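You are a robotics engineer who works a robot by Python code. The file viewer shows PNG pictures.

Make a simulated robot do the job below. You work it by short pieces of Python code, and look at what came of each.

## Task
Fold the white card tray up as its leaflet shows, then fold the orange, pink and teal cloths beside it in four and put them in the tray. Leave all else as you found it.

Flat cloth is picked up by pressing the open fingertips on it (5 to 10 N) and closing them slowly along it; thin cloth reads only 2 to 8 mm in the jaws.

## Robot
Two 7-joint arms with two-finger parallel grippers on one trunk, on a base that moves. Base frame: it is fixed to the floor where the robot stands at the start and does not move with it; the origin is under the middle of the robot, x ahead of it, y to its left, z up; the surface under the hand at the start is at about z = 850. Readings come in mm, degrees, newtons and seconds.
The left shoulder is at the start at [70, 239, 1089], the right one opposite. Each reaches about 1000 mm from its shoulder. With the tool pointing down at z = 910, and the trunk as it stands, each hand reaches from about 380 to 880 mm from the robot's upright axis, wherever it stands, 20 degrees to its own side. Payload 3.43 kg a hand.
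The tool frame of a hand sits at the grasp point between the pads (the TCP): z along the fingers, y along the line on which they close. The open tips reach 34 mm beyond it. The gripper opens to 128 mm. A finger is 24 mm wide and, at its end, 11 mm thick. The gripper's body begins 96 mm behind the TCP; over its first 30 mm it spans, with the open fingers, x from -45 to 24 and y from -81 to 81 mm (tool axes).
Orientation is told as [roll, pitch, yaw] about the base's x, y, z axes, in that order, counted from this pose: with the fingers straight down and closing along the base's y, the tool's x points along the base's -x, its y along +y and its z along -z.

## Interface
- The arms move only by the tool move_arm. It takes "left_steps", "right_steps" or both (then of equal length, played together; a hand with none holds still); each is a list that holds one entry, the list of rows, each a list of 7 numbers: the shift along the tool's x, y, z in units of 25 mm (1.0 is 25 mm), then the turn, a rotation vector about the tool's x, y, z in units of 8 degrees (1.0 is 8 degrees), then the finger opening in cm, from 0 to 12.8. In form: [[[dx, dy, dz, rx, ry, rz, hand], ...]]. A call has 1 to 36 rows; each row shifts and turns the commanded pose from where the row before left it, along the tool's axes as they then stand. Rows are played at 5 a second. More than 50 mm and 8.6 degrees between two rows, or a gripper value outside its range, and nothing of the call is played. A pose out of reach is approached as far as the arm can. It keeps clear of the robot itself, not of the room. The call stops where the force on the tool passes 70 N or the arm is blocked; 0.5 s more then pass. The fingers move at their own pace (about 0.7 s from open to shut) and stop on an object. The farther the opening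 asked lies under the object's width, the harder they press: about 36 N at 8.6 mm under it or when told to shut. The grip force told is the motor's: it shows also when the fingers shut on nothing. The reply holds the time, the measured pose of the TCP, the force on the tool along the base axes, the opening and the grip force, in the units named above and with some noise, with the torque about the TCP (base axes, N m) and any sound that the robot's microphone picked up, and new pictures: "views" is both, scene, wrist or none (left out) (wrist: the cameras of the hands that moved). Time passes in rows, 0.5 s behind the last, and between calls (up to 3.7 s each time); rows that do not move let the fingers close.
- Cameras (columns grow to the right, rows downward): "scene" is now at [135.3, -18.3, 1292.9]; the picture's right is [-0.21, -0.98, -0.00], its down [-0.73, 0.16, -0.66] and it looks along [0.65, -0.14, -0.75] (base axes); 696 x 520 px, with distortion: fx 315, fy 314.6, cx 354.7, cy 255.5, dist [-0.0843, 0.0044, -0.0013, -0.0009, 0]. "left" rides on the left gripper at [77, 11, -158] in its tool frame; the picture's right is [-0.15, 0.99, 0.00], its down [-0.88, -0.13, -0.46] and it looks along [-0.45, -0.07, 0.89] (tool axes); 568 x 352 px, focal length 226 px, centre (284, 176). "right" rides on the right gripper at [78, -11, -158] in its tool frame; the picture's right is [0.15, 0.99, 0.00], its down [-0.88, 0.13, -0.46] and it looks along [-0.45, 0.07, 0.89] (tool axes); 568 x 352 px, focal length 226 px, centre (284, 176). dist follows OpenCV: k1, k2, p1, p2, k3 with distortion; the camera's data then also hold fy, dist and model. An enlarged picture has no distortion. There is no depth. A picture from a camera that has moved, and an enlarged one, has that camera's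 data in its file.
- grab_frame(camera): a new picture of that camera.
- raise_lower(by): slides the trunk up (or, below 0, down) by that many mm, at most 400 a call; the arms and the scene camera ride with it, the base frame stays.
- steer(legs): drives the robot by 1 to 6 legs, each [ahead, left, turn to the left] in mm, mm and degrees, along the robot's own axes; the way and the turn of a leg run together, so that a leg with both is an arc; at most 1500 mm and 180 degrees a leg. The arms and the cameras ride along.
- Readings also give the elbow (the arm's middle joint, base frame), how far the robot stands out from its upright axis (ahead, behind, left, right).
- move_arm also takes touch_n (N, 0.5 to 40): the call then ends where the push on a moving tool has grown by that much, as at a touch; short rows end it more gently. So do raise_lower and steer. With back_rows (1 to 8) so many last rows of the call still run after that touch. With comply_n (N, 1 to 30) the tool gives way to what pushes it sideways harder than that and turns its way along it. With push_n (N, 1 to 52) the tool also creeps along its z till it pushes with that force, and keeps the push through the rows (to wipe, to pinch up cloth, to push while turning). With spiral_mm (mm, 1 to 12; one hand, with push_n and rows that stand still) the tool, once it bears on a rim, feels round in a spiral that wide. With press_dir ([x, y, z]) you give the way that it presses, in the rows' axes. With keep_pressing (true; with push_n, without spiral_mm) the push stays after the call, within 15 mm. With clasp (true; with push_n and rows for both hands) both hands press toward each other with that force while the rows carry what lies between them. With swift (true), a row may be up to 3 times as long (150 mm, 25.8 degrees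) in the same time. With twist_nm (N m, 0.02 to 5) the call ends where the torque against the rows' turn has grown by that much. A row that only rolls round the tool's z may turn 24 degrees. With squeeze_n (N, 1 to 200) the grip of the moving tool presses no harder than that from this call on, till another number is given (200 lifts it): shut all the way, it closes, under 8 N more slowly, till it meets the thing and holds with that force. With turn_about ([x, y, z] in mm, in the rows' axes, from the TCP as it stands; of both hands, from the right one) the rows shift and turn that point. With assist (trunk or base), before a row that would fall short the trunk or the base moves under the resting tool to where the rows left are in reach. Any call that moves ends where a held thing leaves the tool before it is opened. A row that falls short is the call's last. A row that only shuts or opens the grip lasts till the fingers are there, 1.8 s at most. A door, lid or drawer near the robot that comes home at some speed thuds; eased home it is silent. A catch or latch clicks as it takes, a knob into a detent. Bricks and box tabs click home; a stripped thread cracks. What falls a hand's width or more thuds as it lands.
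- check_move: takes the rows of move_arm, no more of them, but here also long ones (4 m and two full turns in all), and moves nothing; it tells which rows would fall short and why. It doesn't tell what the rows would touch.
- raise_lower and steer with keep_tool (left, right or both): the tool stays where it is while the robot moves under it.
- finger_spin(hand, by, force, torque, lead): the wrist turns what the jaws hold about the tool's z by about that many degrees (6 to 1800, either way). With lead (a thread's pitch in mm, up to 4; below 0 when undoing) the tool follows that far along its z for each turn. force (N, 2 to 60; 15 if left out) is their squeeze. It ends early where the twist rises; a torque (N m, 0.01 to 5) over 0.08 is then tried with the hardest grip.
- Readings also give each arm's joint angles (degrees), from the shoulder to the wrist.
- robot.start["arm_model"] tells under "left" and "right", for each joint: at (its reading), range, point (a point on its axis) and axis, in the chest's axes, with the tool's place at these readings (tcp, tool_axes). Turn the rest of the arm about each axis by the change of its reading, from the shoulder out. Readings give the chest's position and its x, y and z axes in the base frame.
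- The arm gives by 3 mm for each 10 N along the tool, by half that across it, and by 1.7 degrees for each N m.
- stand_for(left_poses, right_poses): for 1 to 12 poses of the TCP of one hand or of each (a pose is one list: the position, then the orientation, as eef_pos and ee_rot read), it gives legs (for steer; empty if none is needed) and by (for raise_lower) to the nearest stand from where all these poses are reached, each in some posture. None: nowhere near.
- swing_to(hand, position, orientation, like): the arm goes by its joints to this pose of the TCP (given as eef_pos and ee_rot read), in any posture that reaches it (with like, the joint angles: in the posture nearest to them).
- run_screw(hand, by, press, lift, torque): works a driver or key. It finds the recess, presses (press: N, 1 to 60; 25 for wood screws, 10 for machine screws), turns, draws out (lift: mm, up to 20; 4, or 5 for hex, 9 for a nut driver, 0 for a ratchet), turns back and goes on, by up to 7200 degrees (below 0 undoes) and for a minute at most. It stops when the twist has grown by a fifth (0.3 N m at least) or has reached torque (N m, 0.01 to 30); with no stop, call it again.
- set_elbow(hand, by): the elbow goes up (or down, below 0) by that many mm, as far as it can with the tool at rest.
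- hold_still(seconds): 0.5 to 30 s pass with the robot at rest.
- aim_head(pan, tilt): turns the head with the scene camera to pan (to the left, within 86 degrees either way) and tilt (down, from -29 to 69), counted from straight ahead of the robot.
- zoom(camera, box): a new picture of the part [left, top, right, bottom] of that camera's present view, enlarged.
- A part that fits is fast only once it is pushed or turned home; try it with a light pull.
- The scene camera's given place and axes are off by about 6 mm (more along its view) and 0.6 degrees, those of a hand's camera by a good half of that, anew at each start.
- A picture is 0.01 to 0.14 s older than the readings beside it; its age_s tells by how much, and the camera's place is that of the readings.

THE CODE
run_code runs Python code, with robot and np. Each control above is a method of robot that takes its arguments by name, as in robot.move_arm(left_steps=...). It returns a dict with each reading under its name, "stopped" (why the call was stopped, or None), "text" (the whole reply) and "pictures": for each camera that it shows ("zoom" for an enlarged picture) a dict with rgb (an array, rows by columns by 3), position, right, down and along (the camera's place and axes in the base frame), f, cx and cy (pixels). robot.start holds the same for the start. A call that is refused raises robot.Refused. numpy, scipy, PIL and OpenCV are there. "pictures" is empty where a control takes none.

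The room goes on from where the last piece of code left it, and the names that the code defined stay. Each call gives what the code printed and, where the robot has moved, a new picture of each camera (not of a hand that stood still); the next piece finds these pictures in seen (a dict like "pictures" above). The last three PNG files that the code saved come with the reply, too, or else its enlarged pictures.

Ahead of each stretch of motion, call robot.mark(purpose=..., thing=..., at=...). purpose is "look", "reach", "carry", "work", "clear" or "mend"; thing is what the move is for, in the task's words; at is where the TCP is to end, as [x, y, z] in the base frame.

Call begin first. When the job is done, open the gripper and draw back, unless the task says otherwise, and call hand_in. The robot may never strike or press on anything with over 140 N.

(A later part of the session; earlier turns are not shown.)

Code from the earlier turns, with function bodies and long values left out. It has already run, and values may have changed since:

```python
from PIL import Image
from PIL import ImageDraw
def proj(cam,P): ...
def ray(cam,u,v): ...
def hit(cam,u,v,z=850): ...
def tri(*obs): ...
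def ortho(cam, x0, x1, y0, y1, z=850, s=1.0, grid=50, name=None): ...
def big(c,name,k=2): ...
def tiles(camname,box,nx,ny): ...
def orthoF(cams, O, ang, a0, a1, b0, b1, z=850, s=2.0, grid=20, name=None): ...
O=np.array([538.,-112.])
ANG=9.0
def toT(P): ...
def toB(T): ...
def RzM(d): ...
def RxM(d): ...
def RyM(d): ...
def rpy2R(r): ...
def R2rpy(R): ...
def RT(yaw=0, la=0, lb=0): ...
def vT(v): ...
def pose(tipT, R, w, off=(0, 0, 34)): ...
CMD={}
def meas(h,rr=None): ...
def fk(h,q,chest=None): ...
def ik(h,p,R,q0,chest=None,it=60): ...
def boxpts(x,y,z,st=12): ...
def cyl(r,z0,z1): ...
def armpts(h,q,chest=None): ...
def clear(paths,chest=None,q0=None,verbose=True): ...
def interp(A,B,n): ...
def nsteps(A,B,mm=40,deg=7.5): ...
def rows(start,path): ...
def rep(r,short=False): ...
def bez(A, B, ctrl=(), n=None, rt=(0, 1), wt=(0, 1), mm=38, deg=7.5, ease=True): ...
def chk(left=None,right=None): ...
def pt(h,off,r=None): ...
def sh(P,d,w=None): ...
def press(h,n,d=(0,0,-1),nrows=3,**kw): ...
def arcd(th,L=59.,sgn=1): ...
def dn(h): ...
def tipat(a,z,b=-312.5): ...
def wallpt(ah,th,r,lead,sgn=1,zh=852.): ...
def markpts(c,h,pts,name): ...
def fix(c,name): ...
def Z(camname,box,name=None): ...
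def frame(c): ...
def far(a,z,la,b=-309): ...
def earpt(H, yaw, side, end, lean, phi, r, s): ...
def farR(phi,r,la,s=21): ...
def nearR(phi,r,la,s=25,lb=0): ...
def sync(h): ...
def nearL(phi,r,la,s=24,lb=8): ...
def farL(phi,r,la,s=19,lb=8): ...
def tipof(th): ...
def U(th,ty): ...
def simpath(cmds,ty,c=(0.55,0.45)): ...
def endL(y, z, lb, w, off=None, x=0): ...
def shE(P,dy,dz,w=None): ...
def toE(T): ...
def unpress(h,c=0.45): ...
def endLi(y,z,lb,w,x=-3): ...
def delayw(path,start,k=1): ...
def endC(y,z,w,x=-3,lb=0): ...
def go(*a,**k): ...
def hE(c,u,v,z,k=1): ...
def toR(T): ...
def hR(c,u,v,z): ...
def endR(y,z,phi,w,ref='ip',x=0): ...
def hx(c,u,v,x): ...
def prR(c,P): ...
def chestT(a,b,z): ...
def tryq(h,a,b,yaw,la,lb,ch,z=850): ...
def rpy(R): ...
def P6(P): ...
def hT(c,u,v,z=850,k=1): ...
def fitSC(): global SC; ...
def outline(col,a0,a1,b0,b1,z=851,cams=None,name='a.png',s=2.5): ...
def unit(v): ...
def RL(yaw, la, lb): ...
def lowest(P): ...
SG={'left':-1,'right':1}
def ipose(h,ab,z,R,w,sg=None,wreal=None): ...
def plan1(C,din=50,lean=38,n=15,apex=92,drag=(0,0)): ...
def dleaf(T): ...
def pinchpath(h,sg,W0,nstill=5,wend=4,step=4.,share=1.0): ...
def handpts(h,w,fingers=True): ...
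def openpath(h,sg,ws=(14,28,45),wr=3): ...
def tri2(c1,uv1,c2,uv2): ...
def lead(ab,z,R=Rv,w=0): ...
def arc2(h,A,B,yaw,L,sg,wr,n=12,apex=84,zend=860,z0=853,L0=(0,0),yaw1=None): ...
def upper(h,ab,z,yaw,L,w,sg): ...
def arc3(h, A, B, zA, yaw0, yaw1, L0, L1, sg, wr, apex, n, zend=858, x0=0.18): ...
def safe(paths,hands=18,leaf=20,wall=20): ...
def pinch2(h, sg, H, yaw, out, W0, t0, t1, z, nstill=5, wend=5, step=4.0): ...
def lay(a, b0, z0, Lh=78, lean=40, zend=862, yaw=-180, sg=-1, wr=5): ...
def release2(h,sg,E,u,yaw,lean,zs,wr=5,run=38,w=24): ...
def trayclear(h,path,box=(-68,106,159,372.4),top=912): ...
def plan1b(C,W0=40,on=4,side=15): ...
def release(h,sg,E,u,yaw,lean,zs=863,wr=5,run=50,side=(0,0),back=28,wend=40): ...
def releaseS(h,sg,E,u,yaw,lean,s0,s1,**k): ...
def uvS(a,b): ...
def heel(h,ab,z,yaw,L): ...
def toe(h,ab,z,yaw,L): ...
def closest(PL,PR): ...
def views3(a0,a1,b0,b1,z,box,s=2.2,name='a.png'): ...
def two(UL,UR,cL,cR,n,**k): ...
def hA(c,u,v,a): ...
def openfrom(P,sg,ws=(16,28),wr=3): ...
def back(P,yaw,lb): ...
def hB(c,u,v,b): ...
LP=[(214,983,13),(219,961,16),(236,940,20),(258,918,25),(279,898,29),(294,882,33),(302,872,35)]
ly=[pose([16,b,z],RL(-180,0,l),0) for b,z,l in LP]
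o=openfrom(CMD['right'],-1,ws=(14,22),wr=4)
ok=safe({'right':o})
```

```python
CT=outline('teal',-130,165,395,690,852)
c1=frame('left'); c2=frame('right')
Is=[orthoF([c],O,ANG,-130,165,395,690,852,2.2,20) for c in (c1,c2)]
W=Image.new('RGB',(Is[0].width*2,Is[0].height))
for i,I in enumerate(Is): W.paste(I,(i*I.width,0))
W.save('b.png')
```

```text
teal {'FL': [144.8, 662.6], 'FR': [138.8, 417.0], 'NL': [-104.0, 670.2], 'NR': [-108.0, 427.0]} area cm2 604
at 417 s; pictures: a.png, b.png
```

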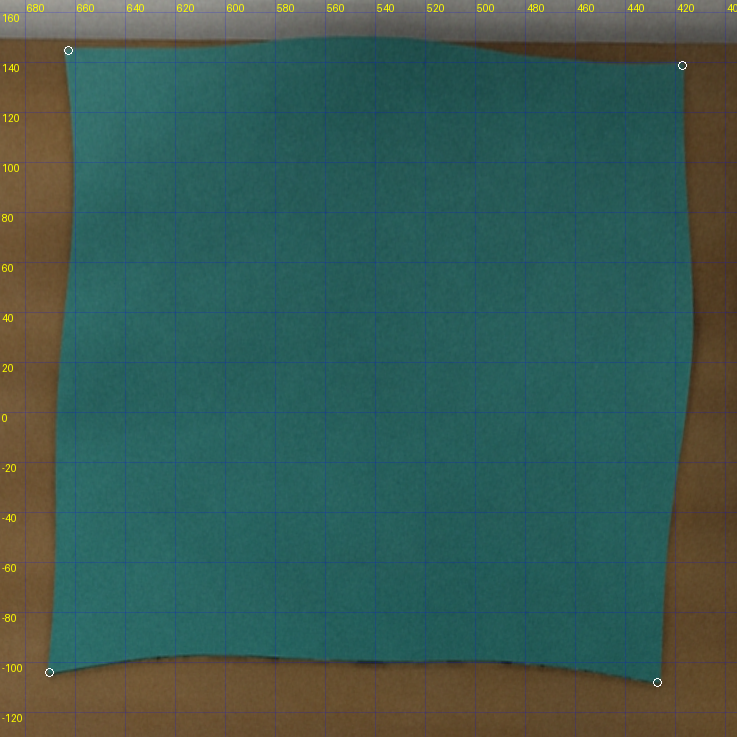

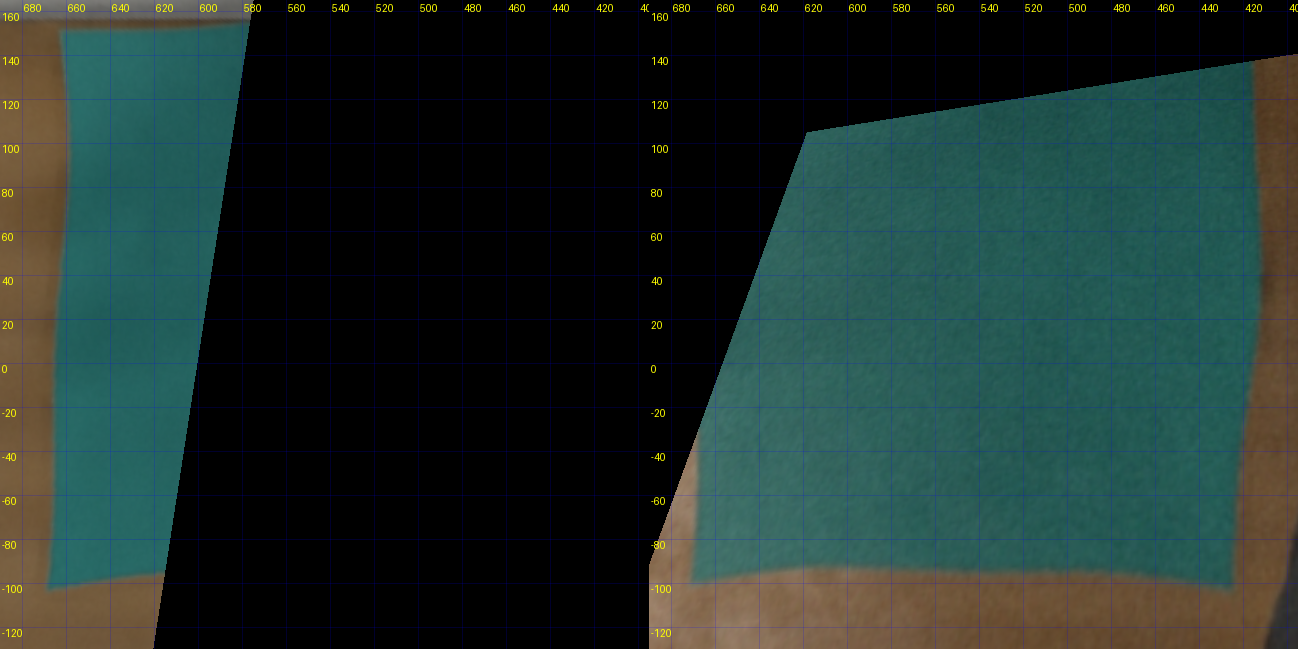

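```python
W0=50; ang=-1.3
PR=pose([21,436,872],RL(-90+ang,0,-2.5),W0); PL=pose([26,645,872],RL(90+ang,0,4),W0)
tR=toT(CMD['right'][0]); tL=toT(CMD['left'][0]); n=11
pR=bez(CMD['right'],PR,[tR+[0,50,14],toT(PR[0])+[0,0,70]],n=n,wt=(0.3,0.9))
pL=bez(CMD['left'],PL,[toT(PL[0])+[-5,25,55]],n=n)
print(max(nsteps(x,y,48,8.5) for p,h in((pR,'right'),(pL,'left')) for x,y in zip([CMD[h]]+p[:-1],p)))
ok=safe({'left':pL,'right':pR}) and trayclear('right',pR)>12
if ok:
    robot.mark(purpose='reach',thing='teal cloth: the two ends of its middle line',at=sh(PR,(0,0,-20))[0].tolist())
    r=go(left=pL,right=pR)
    c1=frame('left'); c2=frame('right')
    def over(cams,a0,a1,b0,b1,z,s,name):
        Is=[orthoF([c],O,ANG,a0,a1,b0,b1,z,s,20) for c in cams]
        for I in Is:
            d=ImageDraw.Draw(I)
            for h in('left','right'):
                p,R,w=meas(h)
                for sgn in(1,-1):
                    q=[toT(p+R@np.array([x,sgn*(w/2+t),34.])) for x,t in((-12,0),(12,0),(12,11),(-12,11))]
                    d.polygon([((b1-k[1])*s,(a1-k[0])*s) for k in q],outline='white')
        W=Image.new('RGB',(Is[0].width*len(Is),Is[0].height))
        for i,I in enumerate(Is): W.paste(I,(i*I.width,0))
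        W.save(name)
    over([c1,c2],-130,165,395,690,852,2.2,'b.png')
```

```text
1
{'left ik': (0, 10), 'left hand-leaf': (211, 0), 'left arm-leaf': (228, 0), 'left wall': (50, 10), 'left table': (21, 10), 'right ik': (0, 10), 'right hand-leaf': (190, 0), 'right arm-leaf': (107, 10), 'right wall': (38, 0), 'right table': (21, 10), 'hands': (19, 9)}
left q [  72.9    3.3 -108.    45.7  -86.4   61.8  -47.5] elbow T [-211.5  856.7 1285.2]
right q [  73.8   21.2 -107.2   58.5  -89.3   60.9  -49.9] elbow T [-228.9  258.2 1297.9]
11 rows: every row is in reach
tray clearance 17
t 420.2 stopped: None
  left tipT [ 25.4 645.4 871.6] rpy [-0.2  4.  97.5] w 50.5 gf 0.1 F_T [0.  0.7 0. ] M_T [-0.11, 0.02, 0.01] cmd-meas [ 0.6 -0.4  0.4]
  right tipT [ 19.7 435.7 873.5] rpy [ -0.2   2.7 -82. ] w 50.2 gf 0.2 F_T [ 0.1 -0.   0.7] M_T [-0.02, 0.01, -0.02] cmd-meas [ 1.3  0.5 -1.5]
  > left joints allow a turn about the tool's z of: [120.0, -220.0]
  > right joints allow a turn about the tool's z of: [220.0, -120.0]
  > stops so far: 2, the hardest at 85 N
at 420 s; pictures: scene, right, left, b.png
```

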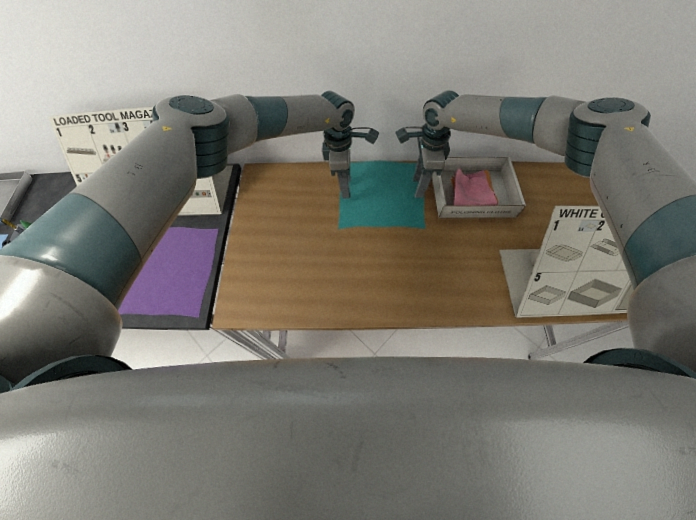

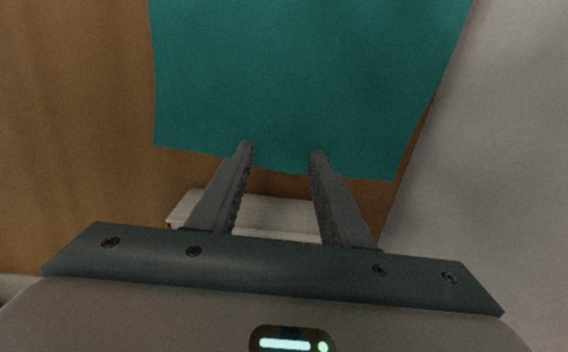

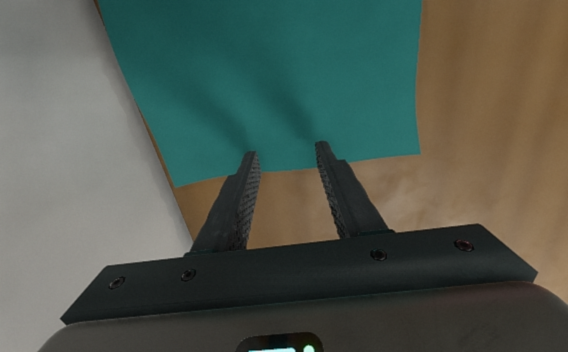

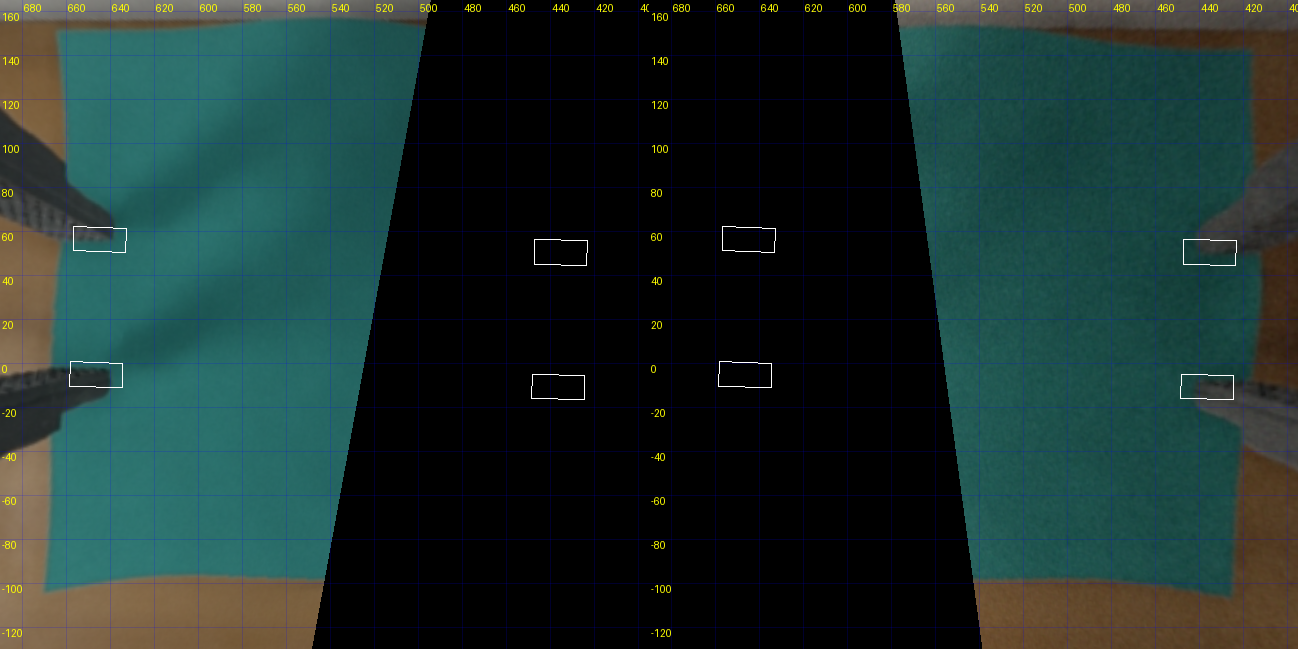

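```python
PR2=pose([20.5,437,860],RL(-90+ang,0,-3),W0); PL2=pose([26.3,643,861],RL(90+ang,0,4.7),W0)
if safe({'left':[PL2],'right':[PR2]},hands=17):
    robot.mark(purpose='work',thing='teal cloth: pinch its middle line',at=sh(PR2,(0,0,-8))[0].tolist())
    r=go(left=interp(CMD['left'],PL2,2),right=interp(CMD['right'],PR2,2),show=False)
    qL=pinchpath('left',-1,W0,nstill=5,wend=3,share=0); qR=pinchpath('right',1,W0,nstill=5,wend=3,share=0)
    r=go(left=qL,right=qR,push_n=8)
    c1=frame('left'); c2=frame('right'); over([c1,c2],-130,165,395,690,852,2.2,'b.png')
    Z('scene',[325,150,445,240],'a.png')
```

```text
{'left ik': (0, 0), 'left hand-leaf': (296, 0), 'left arm-leaf': (268, 0), 'left wall': (50, 0), 'left table': (10, 0), 'right ik': (0, 0), 'right hand-leaf': (209, 0), 'right arm-leaf': (97, 0), 'right wall': (56, 0), 'right table': (9, 0), 'hands': (22, 0)}
left q [  71.5    2.8 -107.1   43.6  -86.6   61.1  -49.1] elbow T [-214.8  852.1 1275.9]
right q [  72.1   20.8 -105.8   56.9  -90.1   60.6  -51. ] elbow T [-231.5  260.9 1286.7]
1 rows: every row is in reach
t 425.0 stopped: None
  left tipT [ 26.6 642.9 852.5] rpy [-0.2  4.5 97.6] w 2.4 gf 36.1 F_T [ 1.2 -0.4  7.7] M_T [0.1, -0.09, 0.02] cmd-meas [0. 0. 0.]
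  right tipT [ 19.4 438.1 850.9] rpy [ -0.1   3.  -82.1] w 2.4 gf 35.7 F_T [-2.   0.4  8.4] M_T [-0.13, 0.0, -0.04] cmd-meas [0. 0. 0.]
  > left joints allow a turn about the tool's z of: [120.0, -220.0]
  > right joints allow a turn about the tool's z of: [220.0, -120.0]
  > stops so far: 2, the hardest at 85 N
at 425 s; pictures: scene, right, left, b.png, a.png
```

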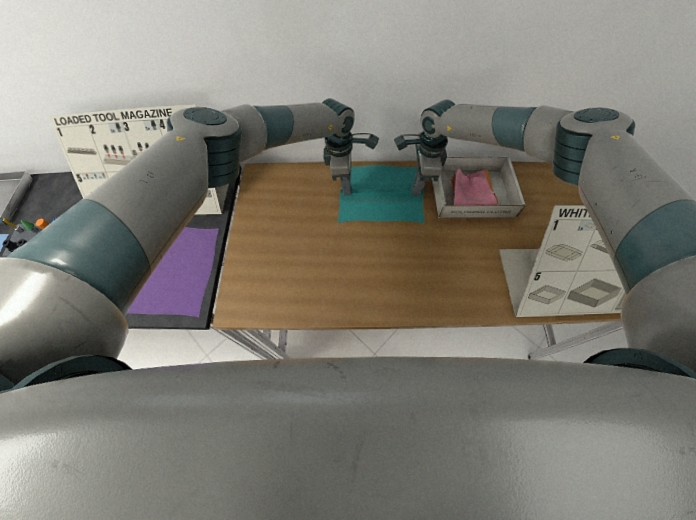

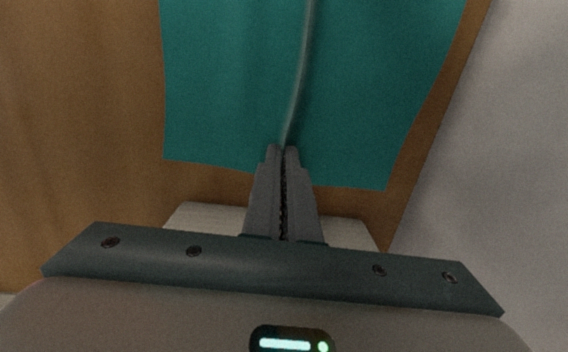

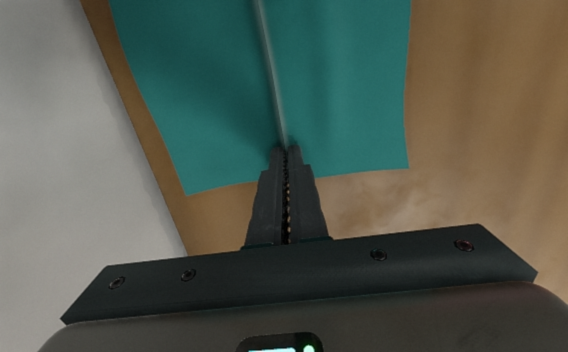

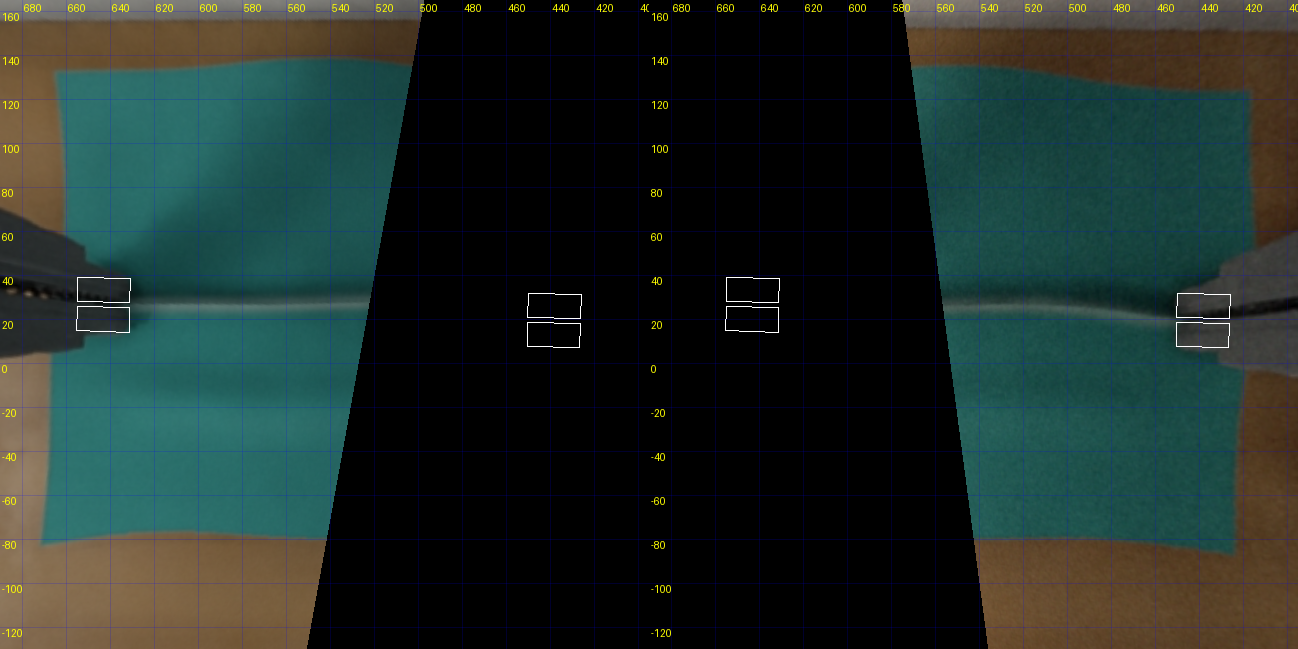

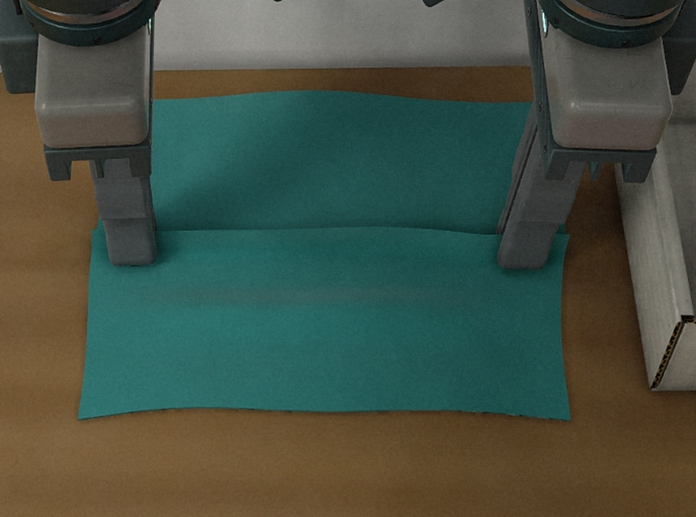

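```python
unpress('left'); unpress('right')
tipR=pt('right',(0,0,34)); tipL=pt('left',(0,0,34)); sep=np.linalg.norm((tipL-tipR)[:2]); print(sep)
mid=(tipR+tipL)/2; a0=np.degrees(np.arctan2(-(tipL-tipR)[0],(tipL-tipR)[1])); print(mid,a0)
TR=[(23,540,864,0),(22,540,886,0),(21,540,914,0),(18,540,942,0),(10,540,967,0),(-8,540,984,0),(-36,539,991,0),(-68,537,991,0),(-98,535,985,0),(-122,533,974,0),(-140,531,957,0),(-158,529,938,2),(-183,528,919,5),(-211,527,901,8),(-237,526,884,11),(-257,525,869,14),(-267,525,859,16)]
pL=[];pR=[]
for i,(a,b,z,l) in enumerate(TR):
    an=a0*max(0,1-i/8); u=np.array([-np.sin(np.radians(an)),np.cos(np.radians(an)),0])*(sep-0.5)/2
    yw=ang*max(0,1-i/8)
    pL.append(pose(np.array([a,b,z])+u,RL(90+yw,-l,4.7),0)); pR.append(pose(np.array([a,b,z])-u,RL(-90+yw,-l,-3),0))
ok=safe({'left':pL,'right':pR},hands=17)
print(max(nsteps(x,y,48,8.5) for p,h in((pR,'right'),(pL,'left')) for x,y in zip([CMD[h]]+p[:-1],p)))
if ok:
    robot.mark(purpose='work',thing='teal cloth: first fold',at=pR[-1][0].tolist())
    r=go(left=pL[:10],right=pR[:10])
    Z('scene',[320,170,450,265],'a.png')
```

```text
204.93866640132467
[ 23.  540.5 851.7] -2.0139528507124806
{'left ik': (0, 16), 'left hand-leaf': (297, 0), 'left arm-leaf': (270, 0), 'left wall': (49, 0), 'left table': (5, 16), 'right ik': (0, 16), 'right hand-leaf': (131, 13), 'right arm-leaf': (86, 14), 'right wall': (57, 0), 'right table': (5, 16), 'hands': (19, 16)}
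left q [  70.3   13.  -123.4  116.2 -143.9   71.7   32.6] elbow T [-228.3  933.  1262.3]
right q [  64.    44.5 -117.6  125.8 -152.7   67.3   12. ] elbow T [-336.8  104.8 1266.2]
17 rows: every row is in reach
1
t 428.0 stopped: None
  left tipT [-122.8  635.4  973.5] rpy [-0.1  4.8 98.7] w 2.4 gf 36.0 F_T [-0.7 -0.1  0.3] M_T [-0.01, -0.12, 0.01] cmd-meas [ 0.9 -0.3  0.5]
  right tipT [-123.4  430.1  974.8] rpy [  0.1   3.2 -81.1] w 2.4 gf 35.5 F_T [-0.2  0.3  0.4] M_T [0.01, -0.03, -0.01] cmd-meas [ 1.4  0.8 -0.7]
  > left joints allow a turn about the tool's z of: [160.0, -180.0]
  > right joints allow a turn about the tool's z of: [200.0, -150.0]
  > stops so far: 2, the hardest at 85 N
at 428 s; pictures: scene, right, left, a.png
```

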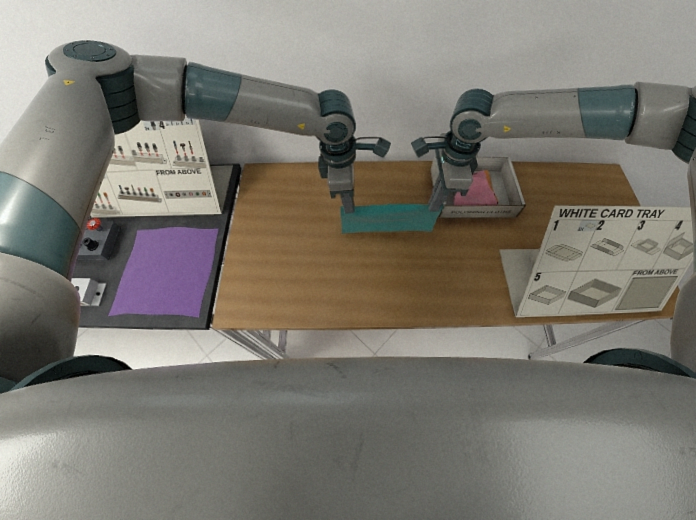

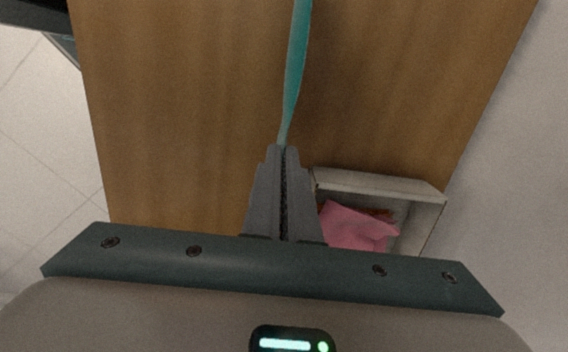

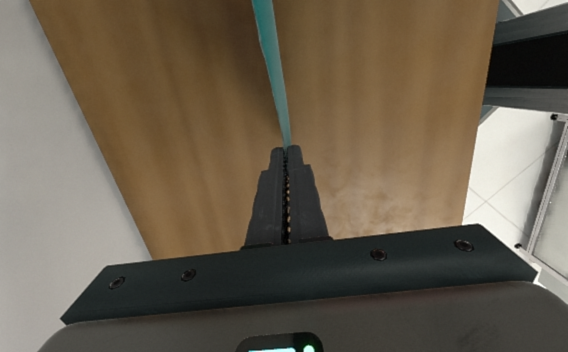

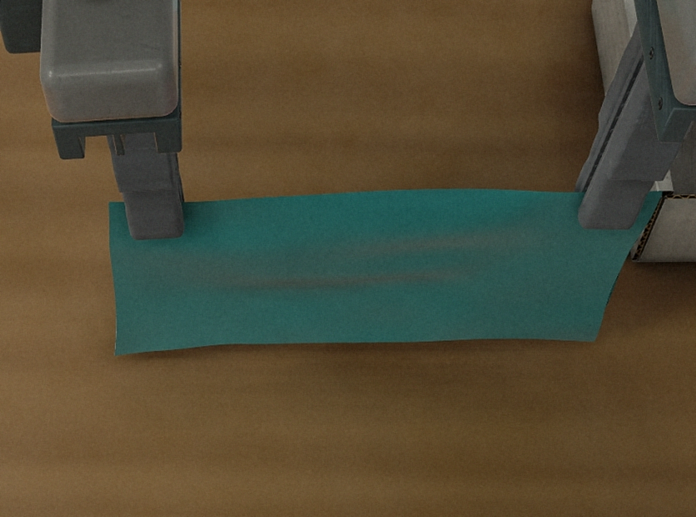

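```python
def rel(P,h,yaw,lb):
    sg=-SG[h]; o=openfrom(P,sg,ws=(15,26)); u=toT(o[-1][0]+o[-1][1]@np.array([0,-sg*13,34.]))
    for da,z,l in((-14,866,13),(-28,865,9),(-41,866,5),(-46,884,2)):
        o.append(upper(h,(u[0]+da,u[1]),z,yaw,(-l,lb),26,sg))
    return o
oL=rel(pL[-1],'left',90,4.7); oR=rel(pR[-1],'right',-90,-3)
W0=60
PR=pose([-220,525,880],RL(-180,0,0),W0); PL=pose([-250,800,965],RL(90,0,4),26)
tR=toT(oR[-1][0]); tL=toT(oL[-1][0]); n=12
qR=oR+bez(oR[-1],PR,[tR+[0,-5,35],toT(PR[0])+[-10,-30,35]],n=n,wt=(0.3,0.9))
qL=oL+bez(oL[-1],PL,[tL+[0,70,55]],n=n-3); qL+=[qL[-1]]*3
print([round(float(lowest(P))) for P in qR])
FL_=pL[10:]+qL; FR_=pR[10:]+qR
print(max(nsteps(x,y,48,8.5) for p,h in((FR_,'right'),(FL_,'left')) for x,y in zip([CMD[h]]+p[:-1],p)))
ok=safe({'left':FL_,'right':FR_},hands=17)
if ok:
    r=go(left=pL[10:]+oL[:5],right=pR[10:]+oR[:5],show=False)
    robot.mark(purpose='reach',thing='teal cloth: middle of the strip',at=sh(PR,(0,0,-27))[0].tolist())
    r=go(left=qL[5:],right=qR[5:])
    views3(-320,-120,370,680,854,[330,220,470,310])
```

```text
[855, 855, 857, 859, 862, 882, 887, 892, 897, 902, 906, 907, 905, 901, 895, 889, 884, 880]
1
{'left ik': (0, 24), 'left hand-leaf': (269, 24), 'left arm-leaf': (298, 6), 'left wall': (217, 0), 'left table': (5, 8), 'right ik': (0, 24), 'right hand-leaf': (116, 15), 'right arm-leaf': (57, 24), 'right wall': (217, 0), 'right table': (5, 8), 'hands': (19, 6)}
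left q [  89.5   39.2 -124.4  125.4 -112.4   58.6    2. ] elbow T [-270.4 1112.9 1399.9]
right q [  60.    29.4  -95.5  108.7 -121.7   80.2   83.2] elbow T [-286.4  201.9 1224.2]
25 rows: every row is in reach
t 436.3 stopped: None
  left tipT [-249.8  800.   963. ] rpy [ 0.1  4.1 99.1] w 26.2 gf 0.1 F_T [-0.7 -0.3  0. ] M_T [0.07, -0.11, 0.02] cmd-meas [-0.3 -0.1  2. ]
  right tipT [-220.1  524.3  880.1] rpy [   0.     0.1 -171.3] w 60.2 gf 0.0 F_T [0.  0.2 0.3] M_T [-0.02, 0.01, -0.02] cmd-meas [ 0.2  0.7 -0.1]
  > left joints allow a turn about the tool's z of: [180.0, -180.0]
  > right joints allow a turn about the tool's z of: [120.0, -280.0]
  > stops so far: 2, the hardest at 85 N
at 436 s; pictures: scene, right, left, a.png
```

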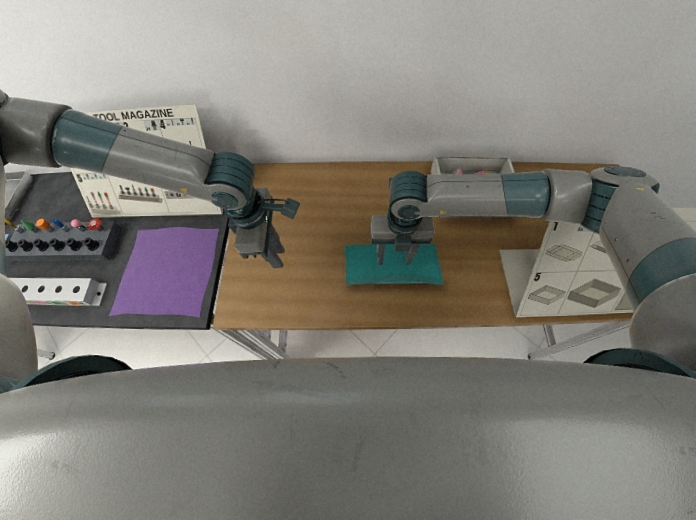

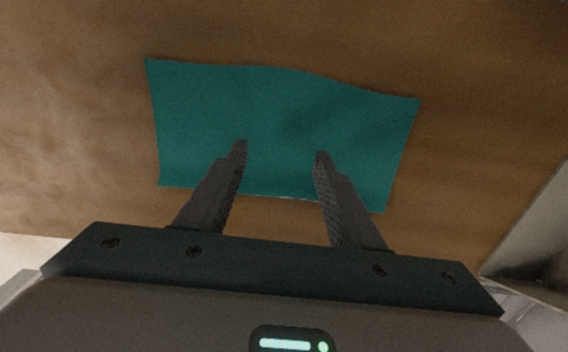

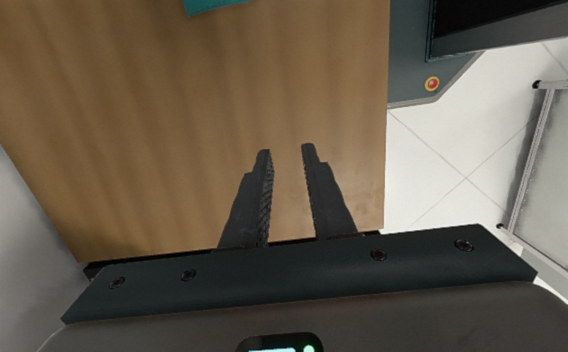

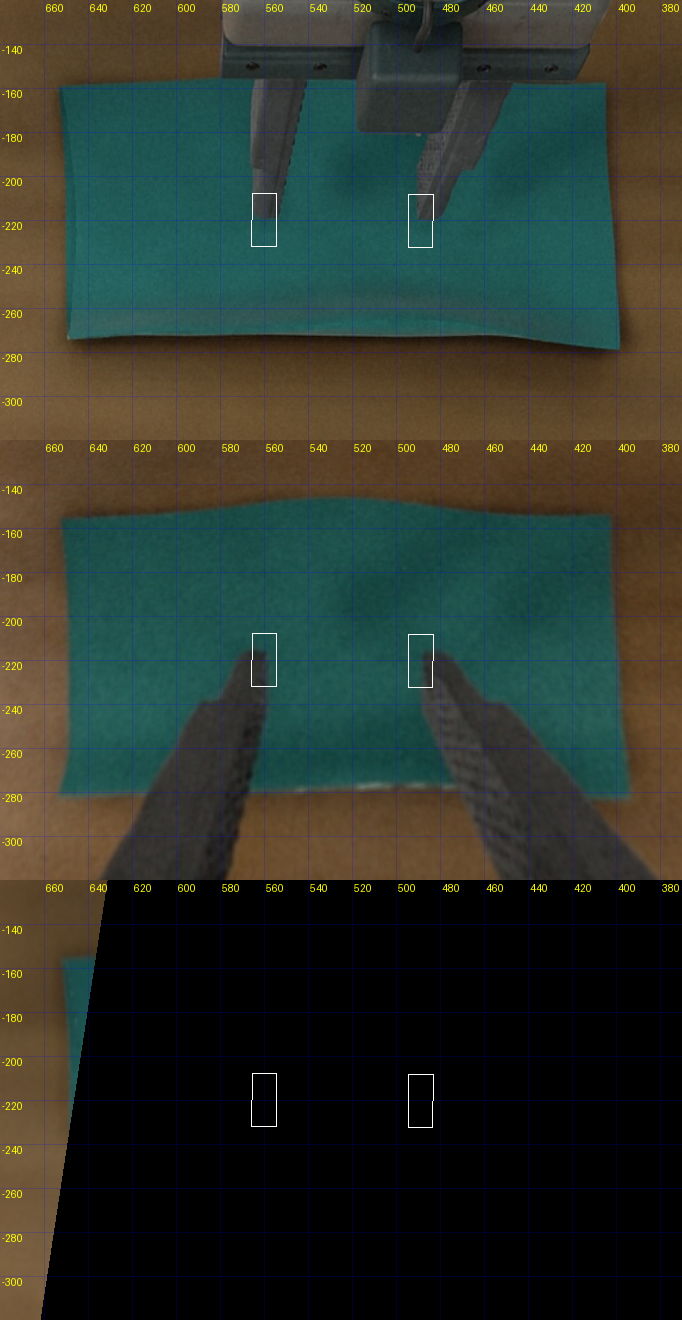

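```python
print(pt('right',(0,0,34)))
W0=60
P0=pose([-215,525,862],RL(-179.5,0,0),W0)
robot.mark(purpose='work',thing='teal cloth: pinch the middle of the strip',at=sh(P0,(0,0,-10))[0].tolist())
r=go(right=interp(CMD['right'],P0,2),show=False)
q=pinchpath('right',-1,W0,nstill=5,wend=5,share=0)+[(CMD['right'][0],CMD['right'][1],0.)]
r=go(right=q,push_n=8)
cr=Z('right',[140,30,430,225],'r.png'); cs=Z('scene',[335,220,460,300],'a.png')
```

```text
[-220.1  524.3  880.1]
t 443.6 stopped: None
  left tipT [-250.   800.7  963.4] rpy [ 0.   4.1 99.1] w 26.2 gf 0.0 F_T [-0.5 -0.3  0. ] M_T [0.09, -0.07, 0.01] cmd-meas [ 0.  -0.7  1.6]
  right tipT [-214.8  525.2  851.7] rpy [  -0.1    0.4 -170.5] w 9.2 gf 35.6 F_T [0.9 0.5 7.7] M_T [-0.03, -0.02, -0.03] cmd-meas [0. 0. 0.]
  > right joints allow a turn about the tool's z of: [130.0, -270.0]
  > stops so far: 2, the hardest at 85 N
at 444 s; pictures: scene, right, r.png, a.png
```

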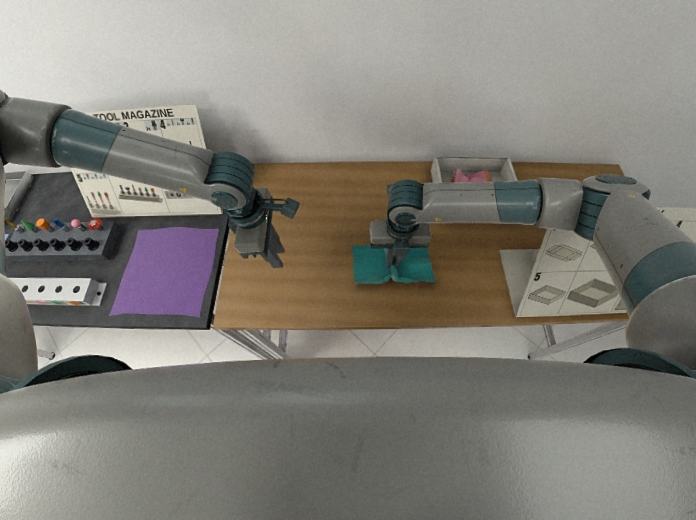

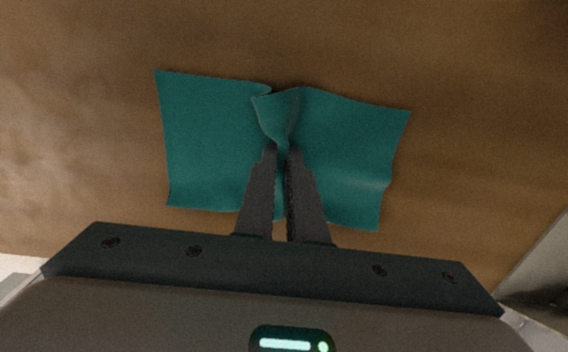

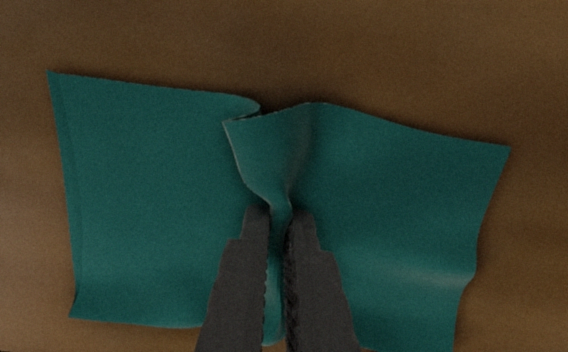

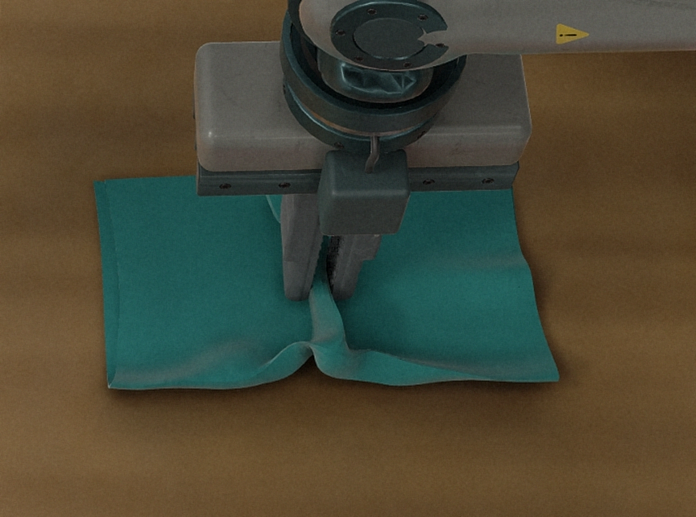

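```python
C=outline('teal',-310,-130,390,660,854,name=None)
unpress('right')
t=pt('right',(0,0,34))
up=[pose([t[0]+da,t[1]+db,z],RL(-179.7,0,0),0) for da,db,z in((0,0,863),(0,0,882),(0,0,906),(0,0,932),(1,-1,957),(5,-6,979),(12,-15,996))]
robot.mark(purpose='work',thing='teal cloth: second fold',at=up[-1][0].tolist())
if safe({'right':up}):
    r=go(right=up)
    cr=Z('right',[190,50,380,210],'r.png'); cs=Z('scene',[365,205,450,285],'a.png'); cl=Z('left',[150,0,420,120],'l.png')
```

```text
teal {'FL': [-161.4, 632.6], 'FR': [-170.2, 541.0], 'NL': [-269.4, 626.2], 'NR': [-263.0, 539.8]} area cm2 95
{'left ik': (0, 0), 'left hand-leaf': (269, 0), 'left arm-leaf': (352, 0), 'left wall': (327, 0), 'left table': (114, 0), 'right ik': (0, 6), 'right hand-leaf': (198, 6), 'right arm-leaf': (52, 0), 'right wall': (256, 6), 'right table': (13, 0), 'hands': (109, 5)}
right q [  68.4   33.   -88.7  116.4 -110.9   88.6   83.1] elbow T [-272.   179.8 1286. ]
7 rows: every row is in reach
t 445.7 stopped: None
  left tipT [-249.9  800.2  963.5] rpy [ 0.1  4.1 99.1] w 26.2 gf 0.0 F_T [-0.4 -0.3 -0.1] M_T [0.09, -0.06, 0.01] cmd-meas [-0.2 -0.3  1.5]
  right tipT [-201.8  509.7  996.7] rpy [  -0.2   -0.6 -170.5] w 3.2 gf 36.4 F_T [0.2 0.1 0. ] M_T [0.0, 0.07, -0.03] cmd-meas [-1.3  0.6 -0.7]
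  > right joints allow a turn about the tool's z of: [100.0, -260.0]
  > stops so far: 2, the hardest at 85 N
at 447 s; pictures: scene, right, r.png, a.png, l.png
```

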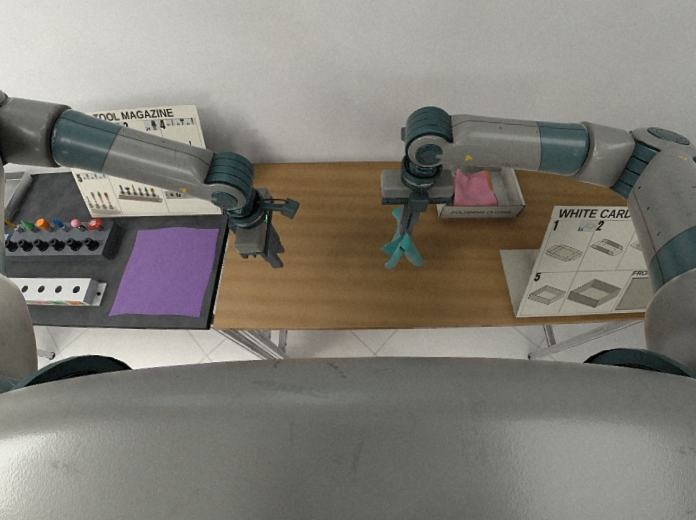

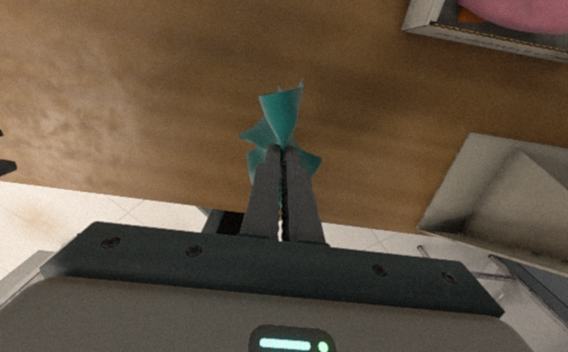

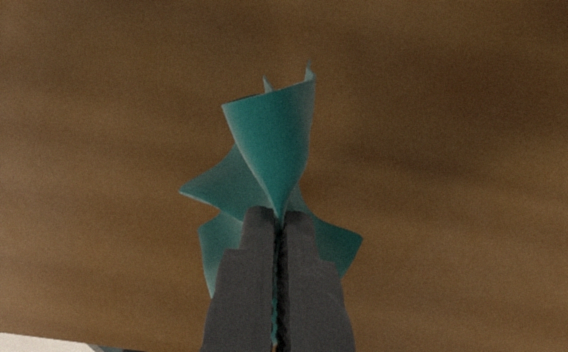

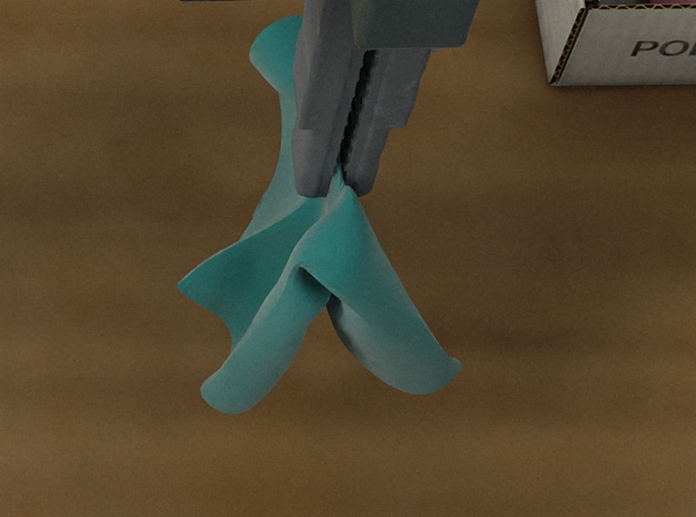

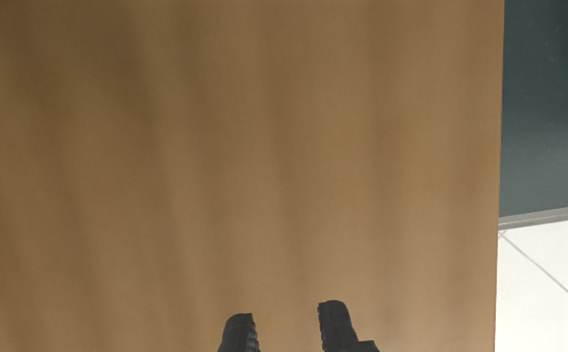

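```python
print('cone tip',tri2(cs,(178,287),cr,(180,190)))
print('+b spine end',tri2(cs,(202,392),cr,(199,227)))
print('-b spine end',tri2(cs,(460,362),cr,(363,237)))
print('far top',tri2(cs,(251,45),cr,(222,105)))
for z in (885,900): print(z,[np.round(hT(cr,u,v,z)).tolist() for u,v in((264,76),(308,66),(180,190),(199,227),(363,237))],[np.round(hT(cs,u,v,z)).tolist() for u,v in((178,287),(202,392),(235,413),(460,362),(420,393),(232,345))])
print('kink',[hB(cs,300,265,b).tolist() for b in(515,519,523)],[hA(cs,300,265,a).tolist() for a in(-240,-250,-260)])
c=Z('scene',[378,225,432,275],'a.png'); c2=Z('right',[232,70,330,185],'r.png')
```

```text
cone tip [-211.3  561.3  927.1]
+b spine end [-242.7  552.2  899.7]
-b spine end [-232.6  451.1  901.2]
far top [-151.9  536.7 1000.6]
885 [[-151.0, 526.0, 885.0], [-142.0, 502.0, 885.0], [-226.0, 569.0, 885.0], [-249.0, 555.0, 885.0], [-239.0, 448.0, 885.0]] [[-189.0, 557.0, 885.0], [-236.0, 550.0, 885.0], [-245.0, 537.0, 885.0], [-225.0, 447.0, 885.0], [-238.0, 464.0, 885.0], [-215.0, 537.0, 885.0]]
900 [[-150.0, 526.0, 900.0], [-141.0, 503.0, 900.0], [-220.0, 566.0, 900.0], [-242.0, 553.0, 900.0], [-233.0, 451.0, 900.0]] [[-197.0, 558.0, 900.0], [-243.0, 551.0, 900.0], [-252.0, 539.0, 900.0], [-232.0, 450.0, 900.0], [-245.0, 467.0, 900.0], [-223.0, 538.0, 900.0]]
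kink [[-207.8, 515.0, 936.2], [-221.1, 519.0, 960.3], [-234.5, 523.0, 984.5]] [[-240.0, 524.7, 994.6], [-250.0, 527.7, 1012.7], [-260.0, 530.7, 1030.8]]
at 447 s; pictures: a.png, r.png
```

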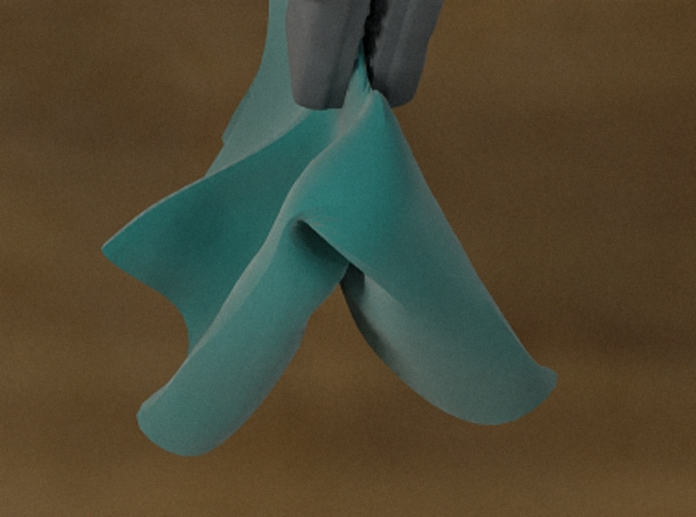

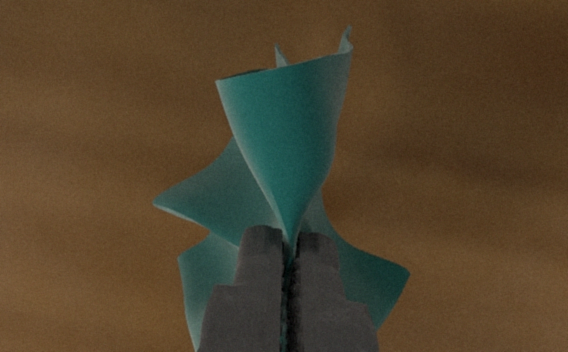

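```python
LP=[(-198,532,996,0),(-194,566,990,0),(-191,594,976,0),(-190,603,958,0),(-190,588,943,2),(-190,560,932,5),(-190,530,920,8),(-190,501,906,11),(-190,474,890,14),(-190,453,874,17),(-190,441,861,20)]
ly=[pose([a,b,z],RL(-180,0,-l),0) for a,b,z,l in LP]
print([round(float(lowest((P[0],P[1],4)))) for P in ly])
ok=safe({'right':ly},leaf=25)
```

```text
[996, 990, 976, 958, 943, 931, 918, 904, 887, 870, 857]
{'left ik': (0, 0), 'left hand-leaf': (269, 0), 'left arm-leaf': (352, 0), 'left wall': (327, 0), 'left table': (114, 0), 'right ik': (0, 10), 'right hand-leaf': (62, 10), 'right arm-leaf': (9, 10), 'right wall': (243, 10), 'right table': (7, 10), 'hands': (37, 3)}
right q [  52.6   47.6  -87.3  103.  -109.    55.2   54.2] elbow T [-373.    90.9 1234.7]
11 rows: every row is in reach
at 447 s; pictures: scene
```

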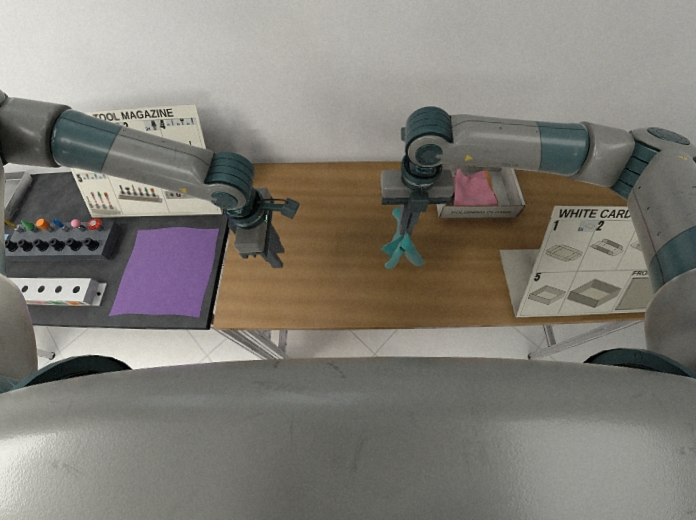

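```python
def mk(a,b1):
    LP=[(-188,527,998,0),(-162,560,996,0),(-126,594,990,0),(a-26,b1-8,978,0),(a-6,b1,960,0),(a,b1-15,943,2),(a,b1-43,932,5),(a,b1-73,920,8),(a,b1-102,906,11),(a,b1-129,890,14),(a,b1-150,874,17),(a,b1-162,861,20)]
    return [pose([x,b,z],RL(-180,0,-l),0) for x,b,z,l in LP]
for a,b1 in((-70,630),(-80,640)):
    ly=mk(a,b1); print(a,b1,safe({'right':ly},leaf=30),max(nsteps(x,y,49,8.5) for x,y in zip([CMD['right']]+ly[:-1],ly)))
```

```text
{'left ik': (0, 0), 'left hand-leaf': (269, 0), 'left arm-leaf': (352, 0), 'left wall': (327, 0), 'left table': (114, 0), 'right ik': (0, 11), 'right hand-leaf': (134, 11), 'right arm-leaf': (9, 11), 'right wall': (123, 11), 'right table': (7, 11), 'hands': (77, 1)}
right q [  55.7   34.9  -80.9   79.6 -100.    60.7   39.7] elbow T [-314.1  166.3 1219.3]
12 rows: every row is in reach
-70 630 False 2
{'left ik': (0, 0), 'left hand-leaf': (269, 0), 'left arm-leaf': (352, 0), 'left wall': (327, 0), 'left table': (114, 0), 'right ik': (0, 11), 'right hand-leaf': (135, 11), 'right arm-leaf': (9, 11), 'right wall': (133, 11), 'right table': (7, 11), 'hands': (74, 3)}
right q [  55.4   35.   -81.5   81.9 -101.4   60.3   42.4] elbow T [-315.3  165.8 1218. ]
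12 rows: every row is in reach
-80 640 False 2
at 447 s; pictures: scene
```

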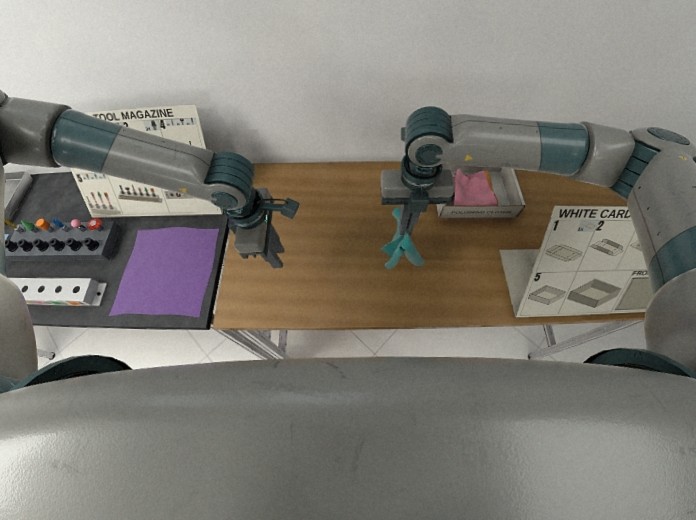

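```python
tR=toT(CMD['right'][0])
TD=pose([-246,545,960],RL(-90,0,0),0)
p=bez(CMD['right'],TD,[tR+[-25,8,2],toT(TD[0])+[-8,-4,28]],n=11)
LP=[(-232,943,2),(-204,932,5),(-174,920,8),(-145,906,12),(-118,890,16),(-97,874,20),(-85,862,23)]
ly=p+[pose([a,545,z],RL(-90,l,0),0) for a,z,l in LP]
print([round(float(lowest((P[0],P[1],4)))) for P in ly],max(nsteps(x,y,49,8.5) for x,y in zip([CMD['right']]+ly[:-1],ly)))
if safe({'right':ly},leaf=30):
    robot.mark(purpose='work',thing='teal cloth: lay the second fold flat',at=ly[-1][0].tolist())
    r=go(right=ly)
    cr=Z('right',[150,40,400,220],'r.png'); cs=Z('scene',[340,205,440,285],'a.png')
```

```text
[996, 996, 996, 994, 991, 987, 981, 974, 969, 964, 960, 943, 931, 918, 903, 886, 870, 857] 1
{'left ik': (0, 0), 'left hand-leaf': (269, 0), 'left arm-leaf': (352, 0), 'left wall': (327, 0), 'left table': (114, 0), 'right ik': (0, 17), 'right hand-leaf': (192, 1), 'right arm-leaf': (106, 15), 'right wall': (69, 17), 'right table': (8, 17), 'hands': (56, 9)}
right q [ 67.    7.  -98.4  45.4 -84.1  84.  -52.1] elbow T [-228.7  364.7 1251.1]
18 rows: every row is in reach
t 450.7 stopped: None
  left tipT [-250.7  801.3  963.6] rpy [ 0.   4.1 99.1] w 26.2 gf 0.0 F_T [-0.6  0.4 -0.3] M_T [-0.05, -0.08, 0.01] cmd-meas [ 0.7 -1.3  1.4]
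  right tipT [-85.1 545.6 864.6] rpy [-24.   -0.1 -80.9] w 3.2 gf 35.8 F_T [-1.4  1.6  7.2] M_T [-0.3, 0.13, 0.06] cmd-meas [-0.4 -0.7 -2.4]
  > right joints allow a turn about the tool's z of: [220.0, -120.0]
  > stops so far: 2, the hardest at 85 N
at 451 s; pictures: scene, right, r.png, a.png
```

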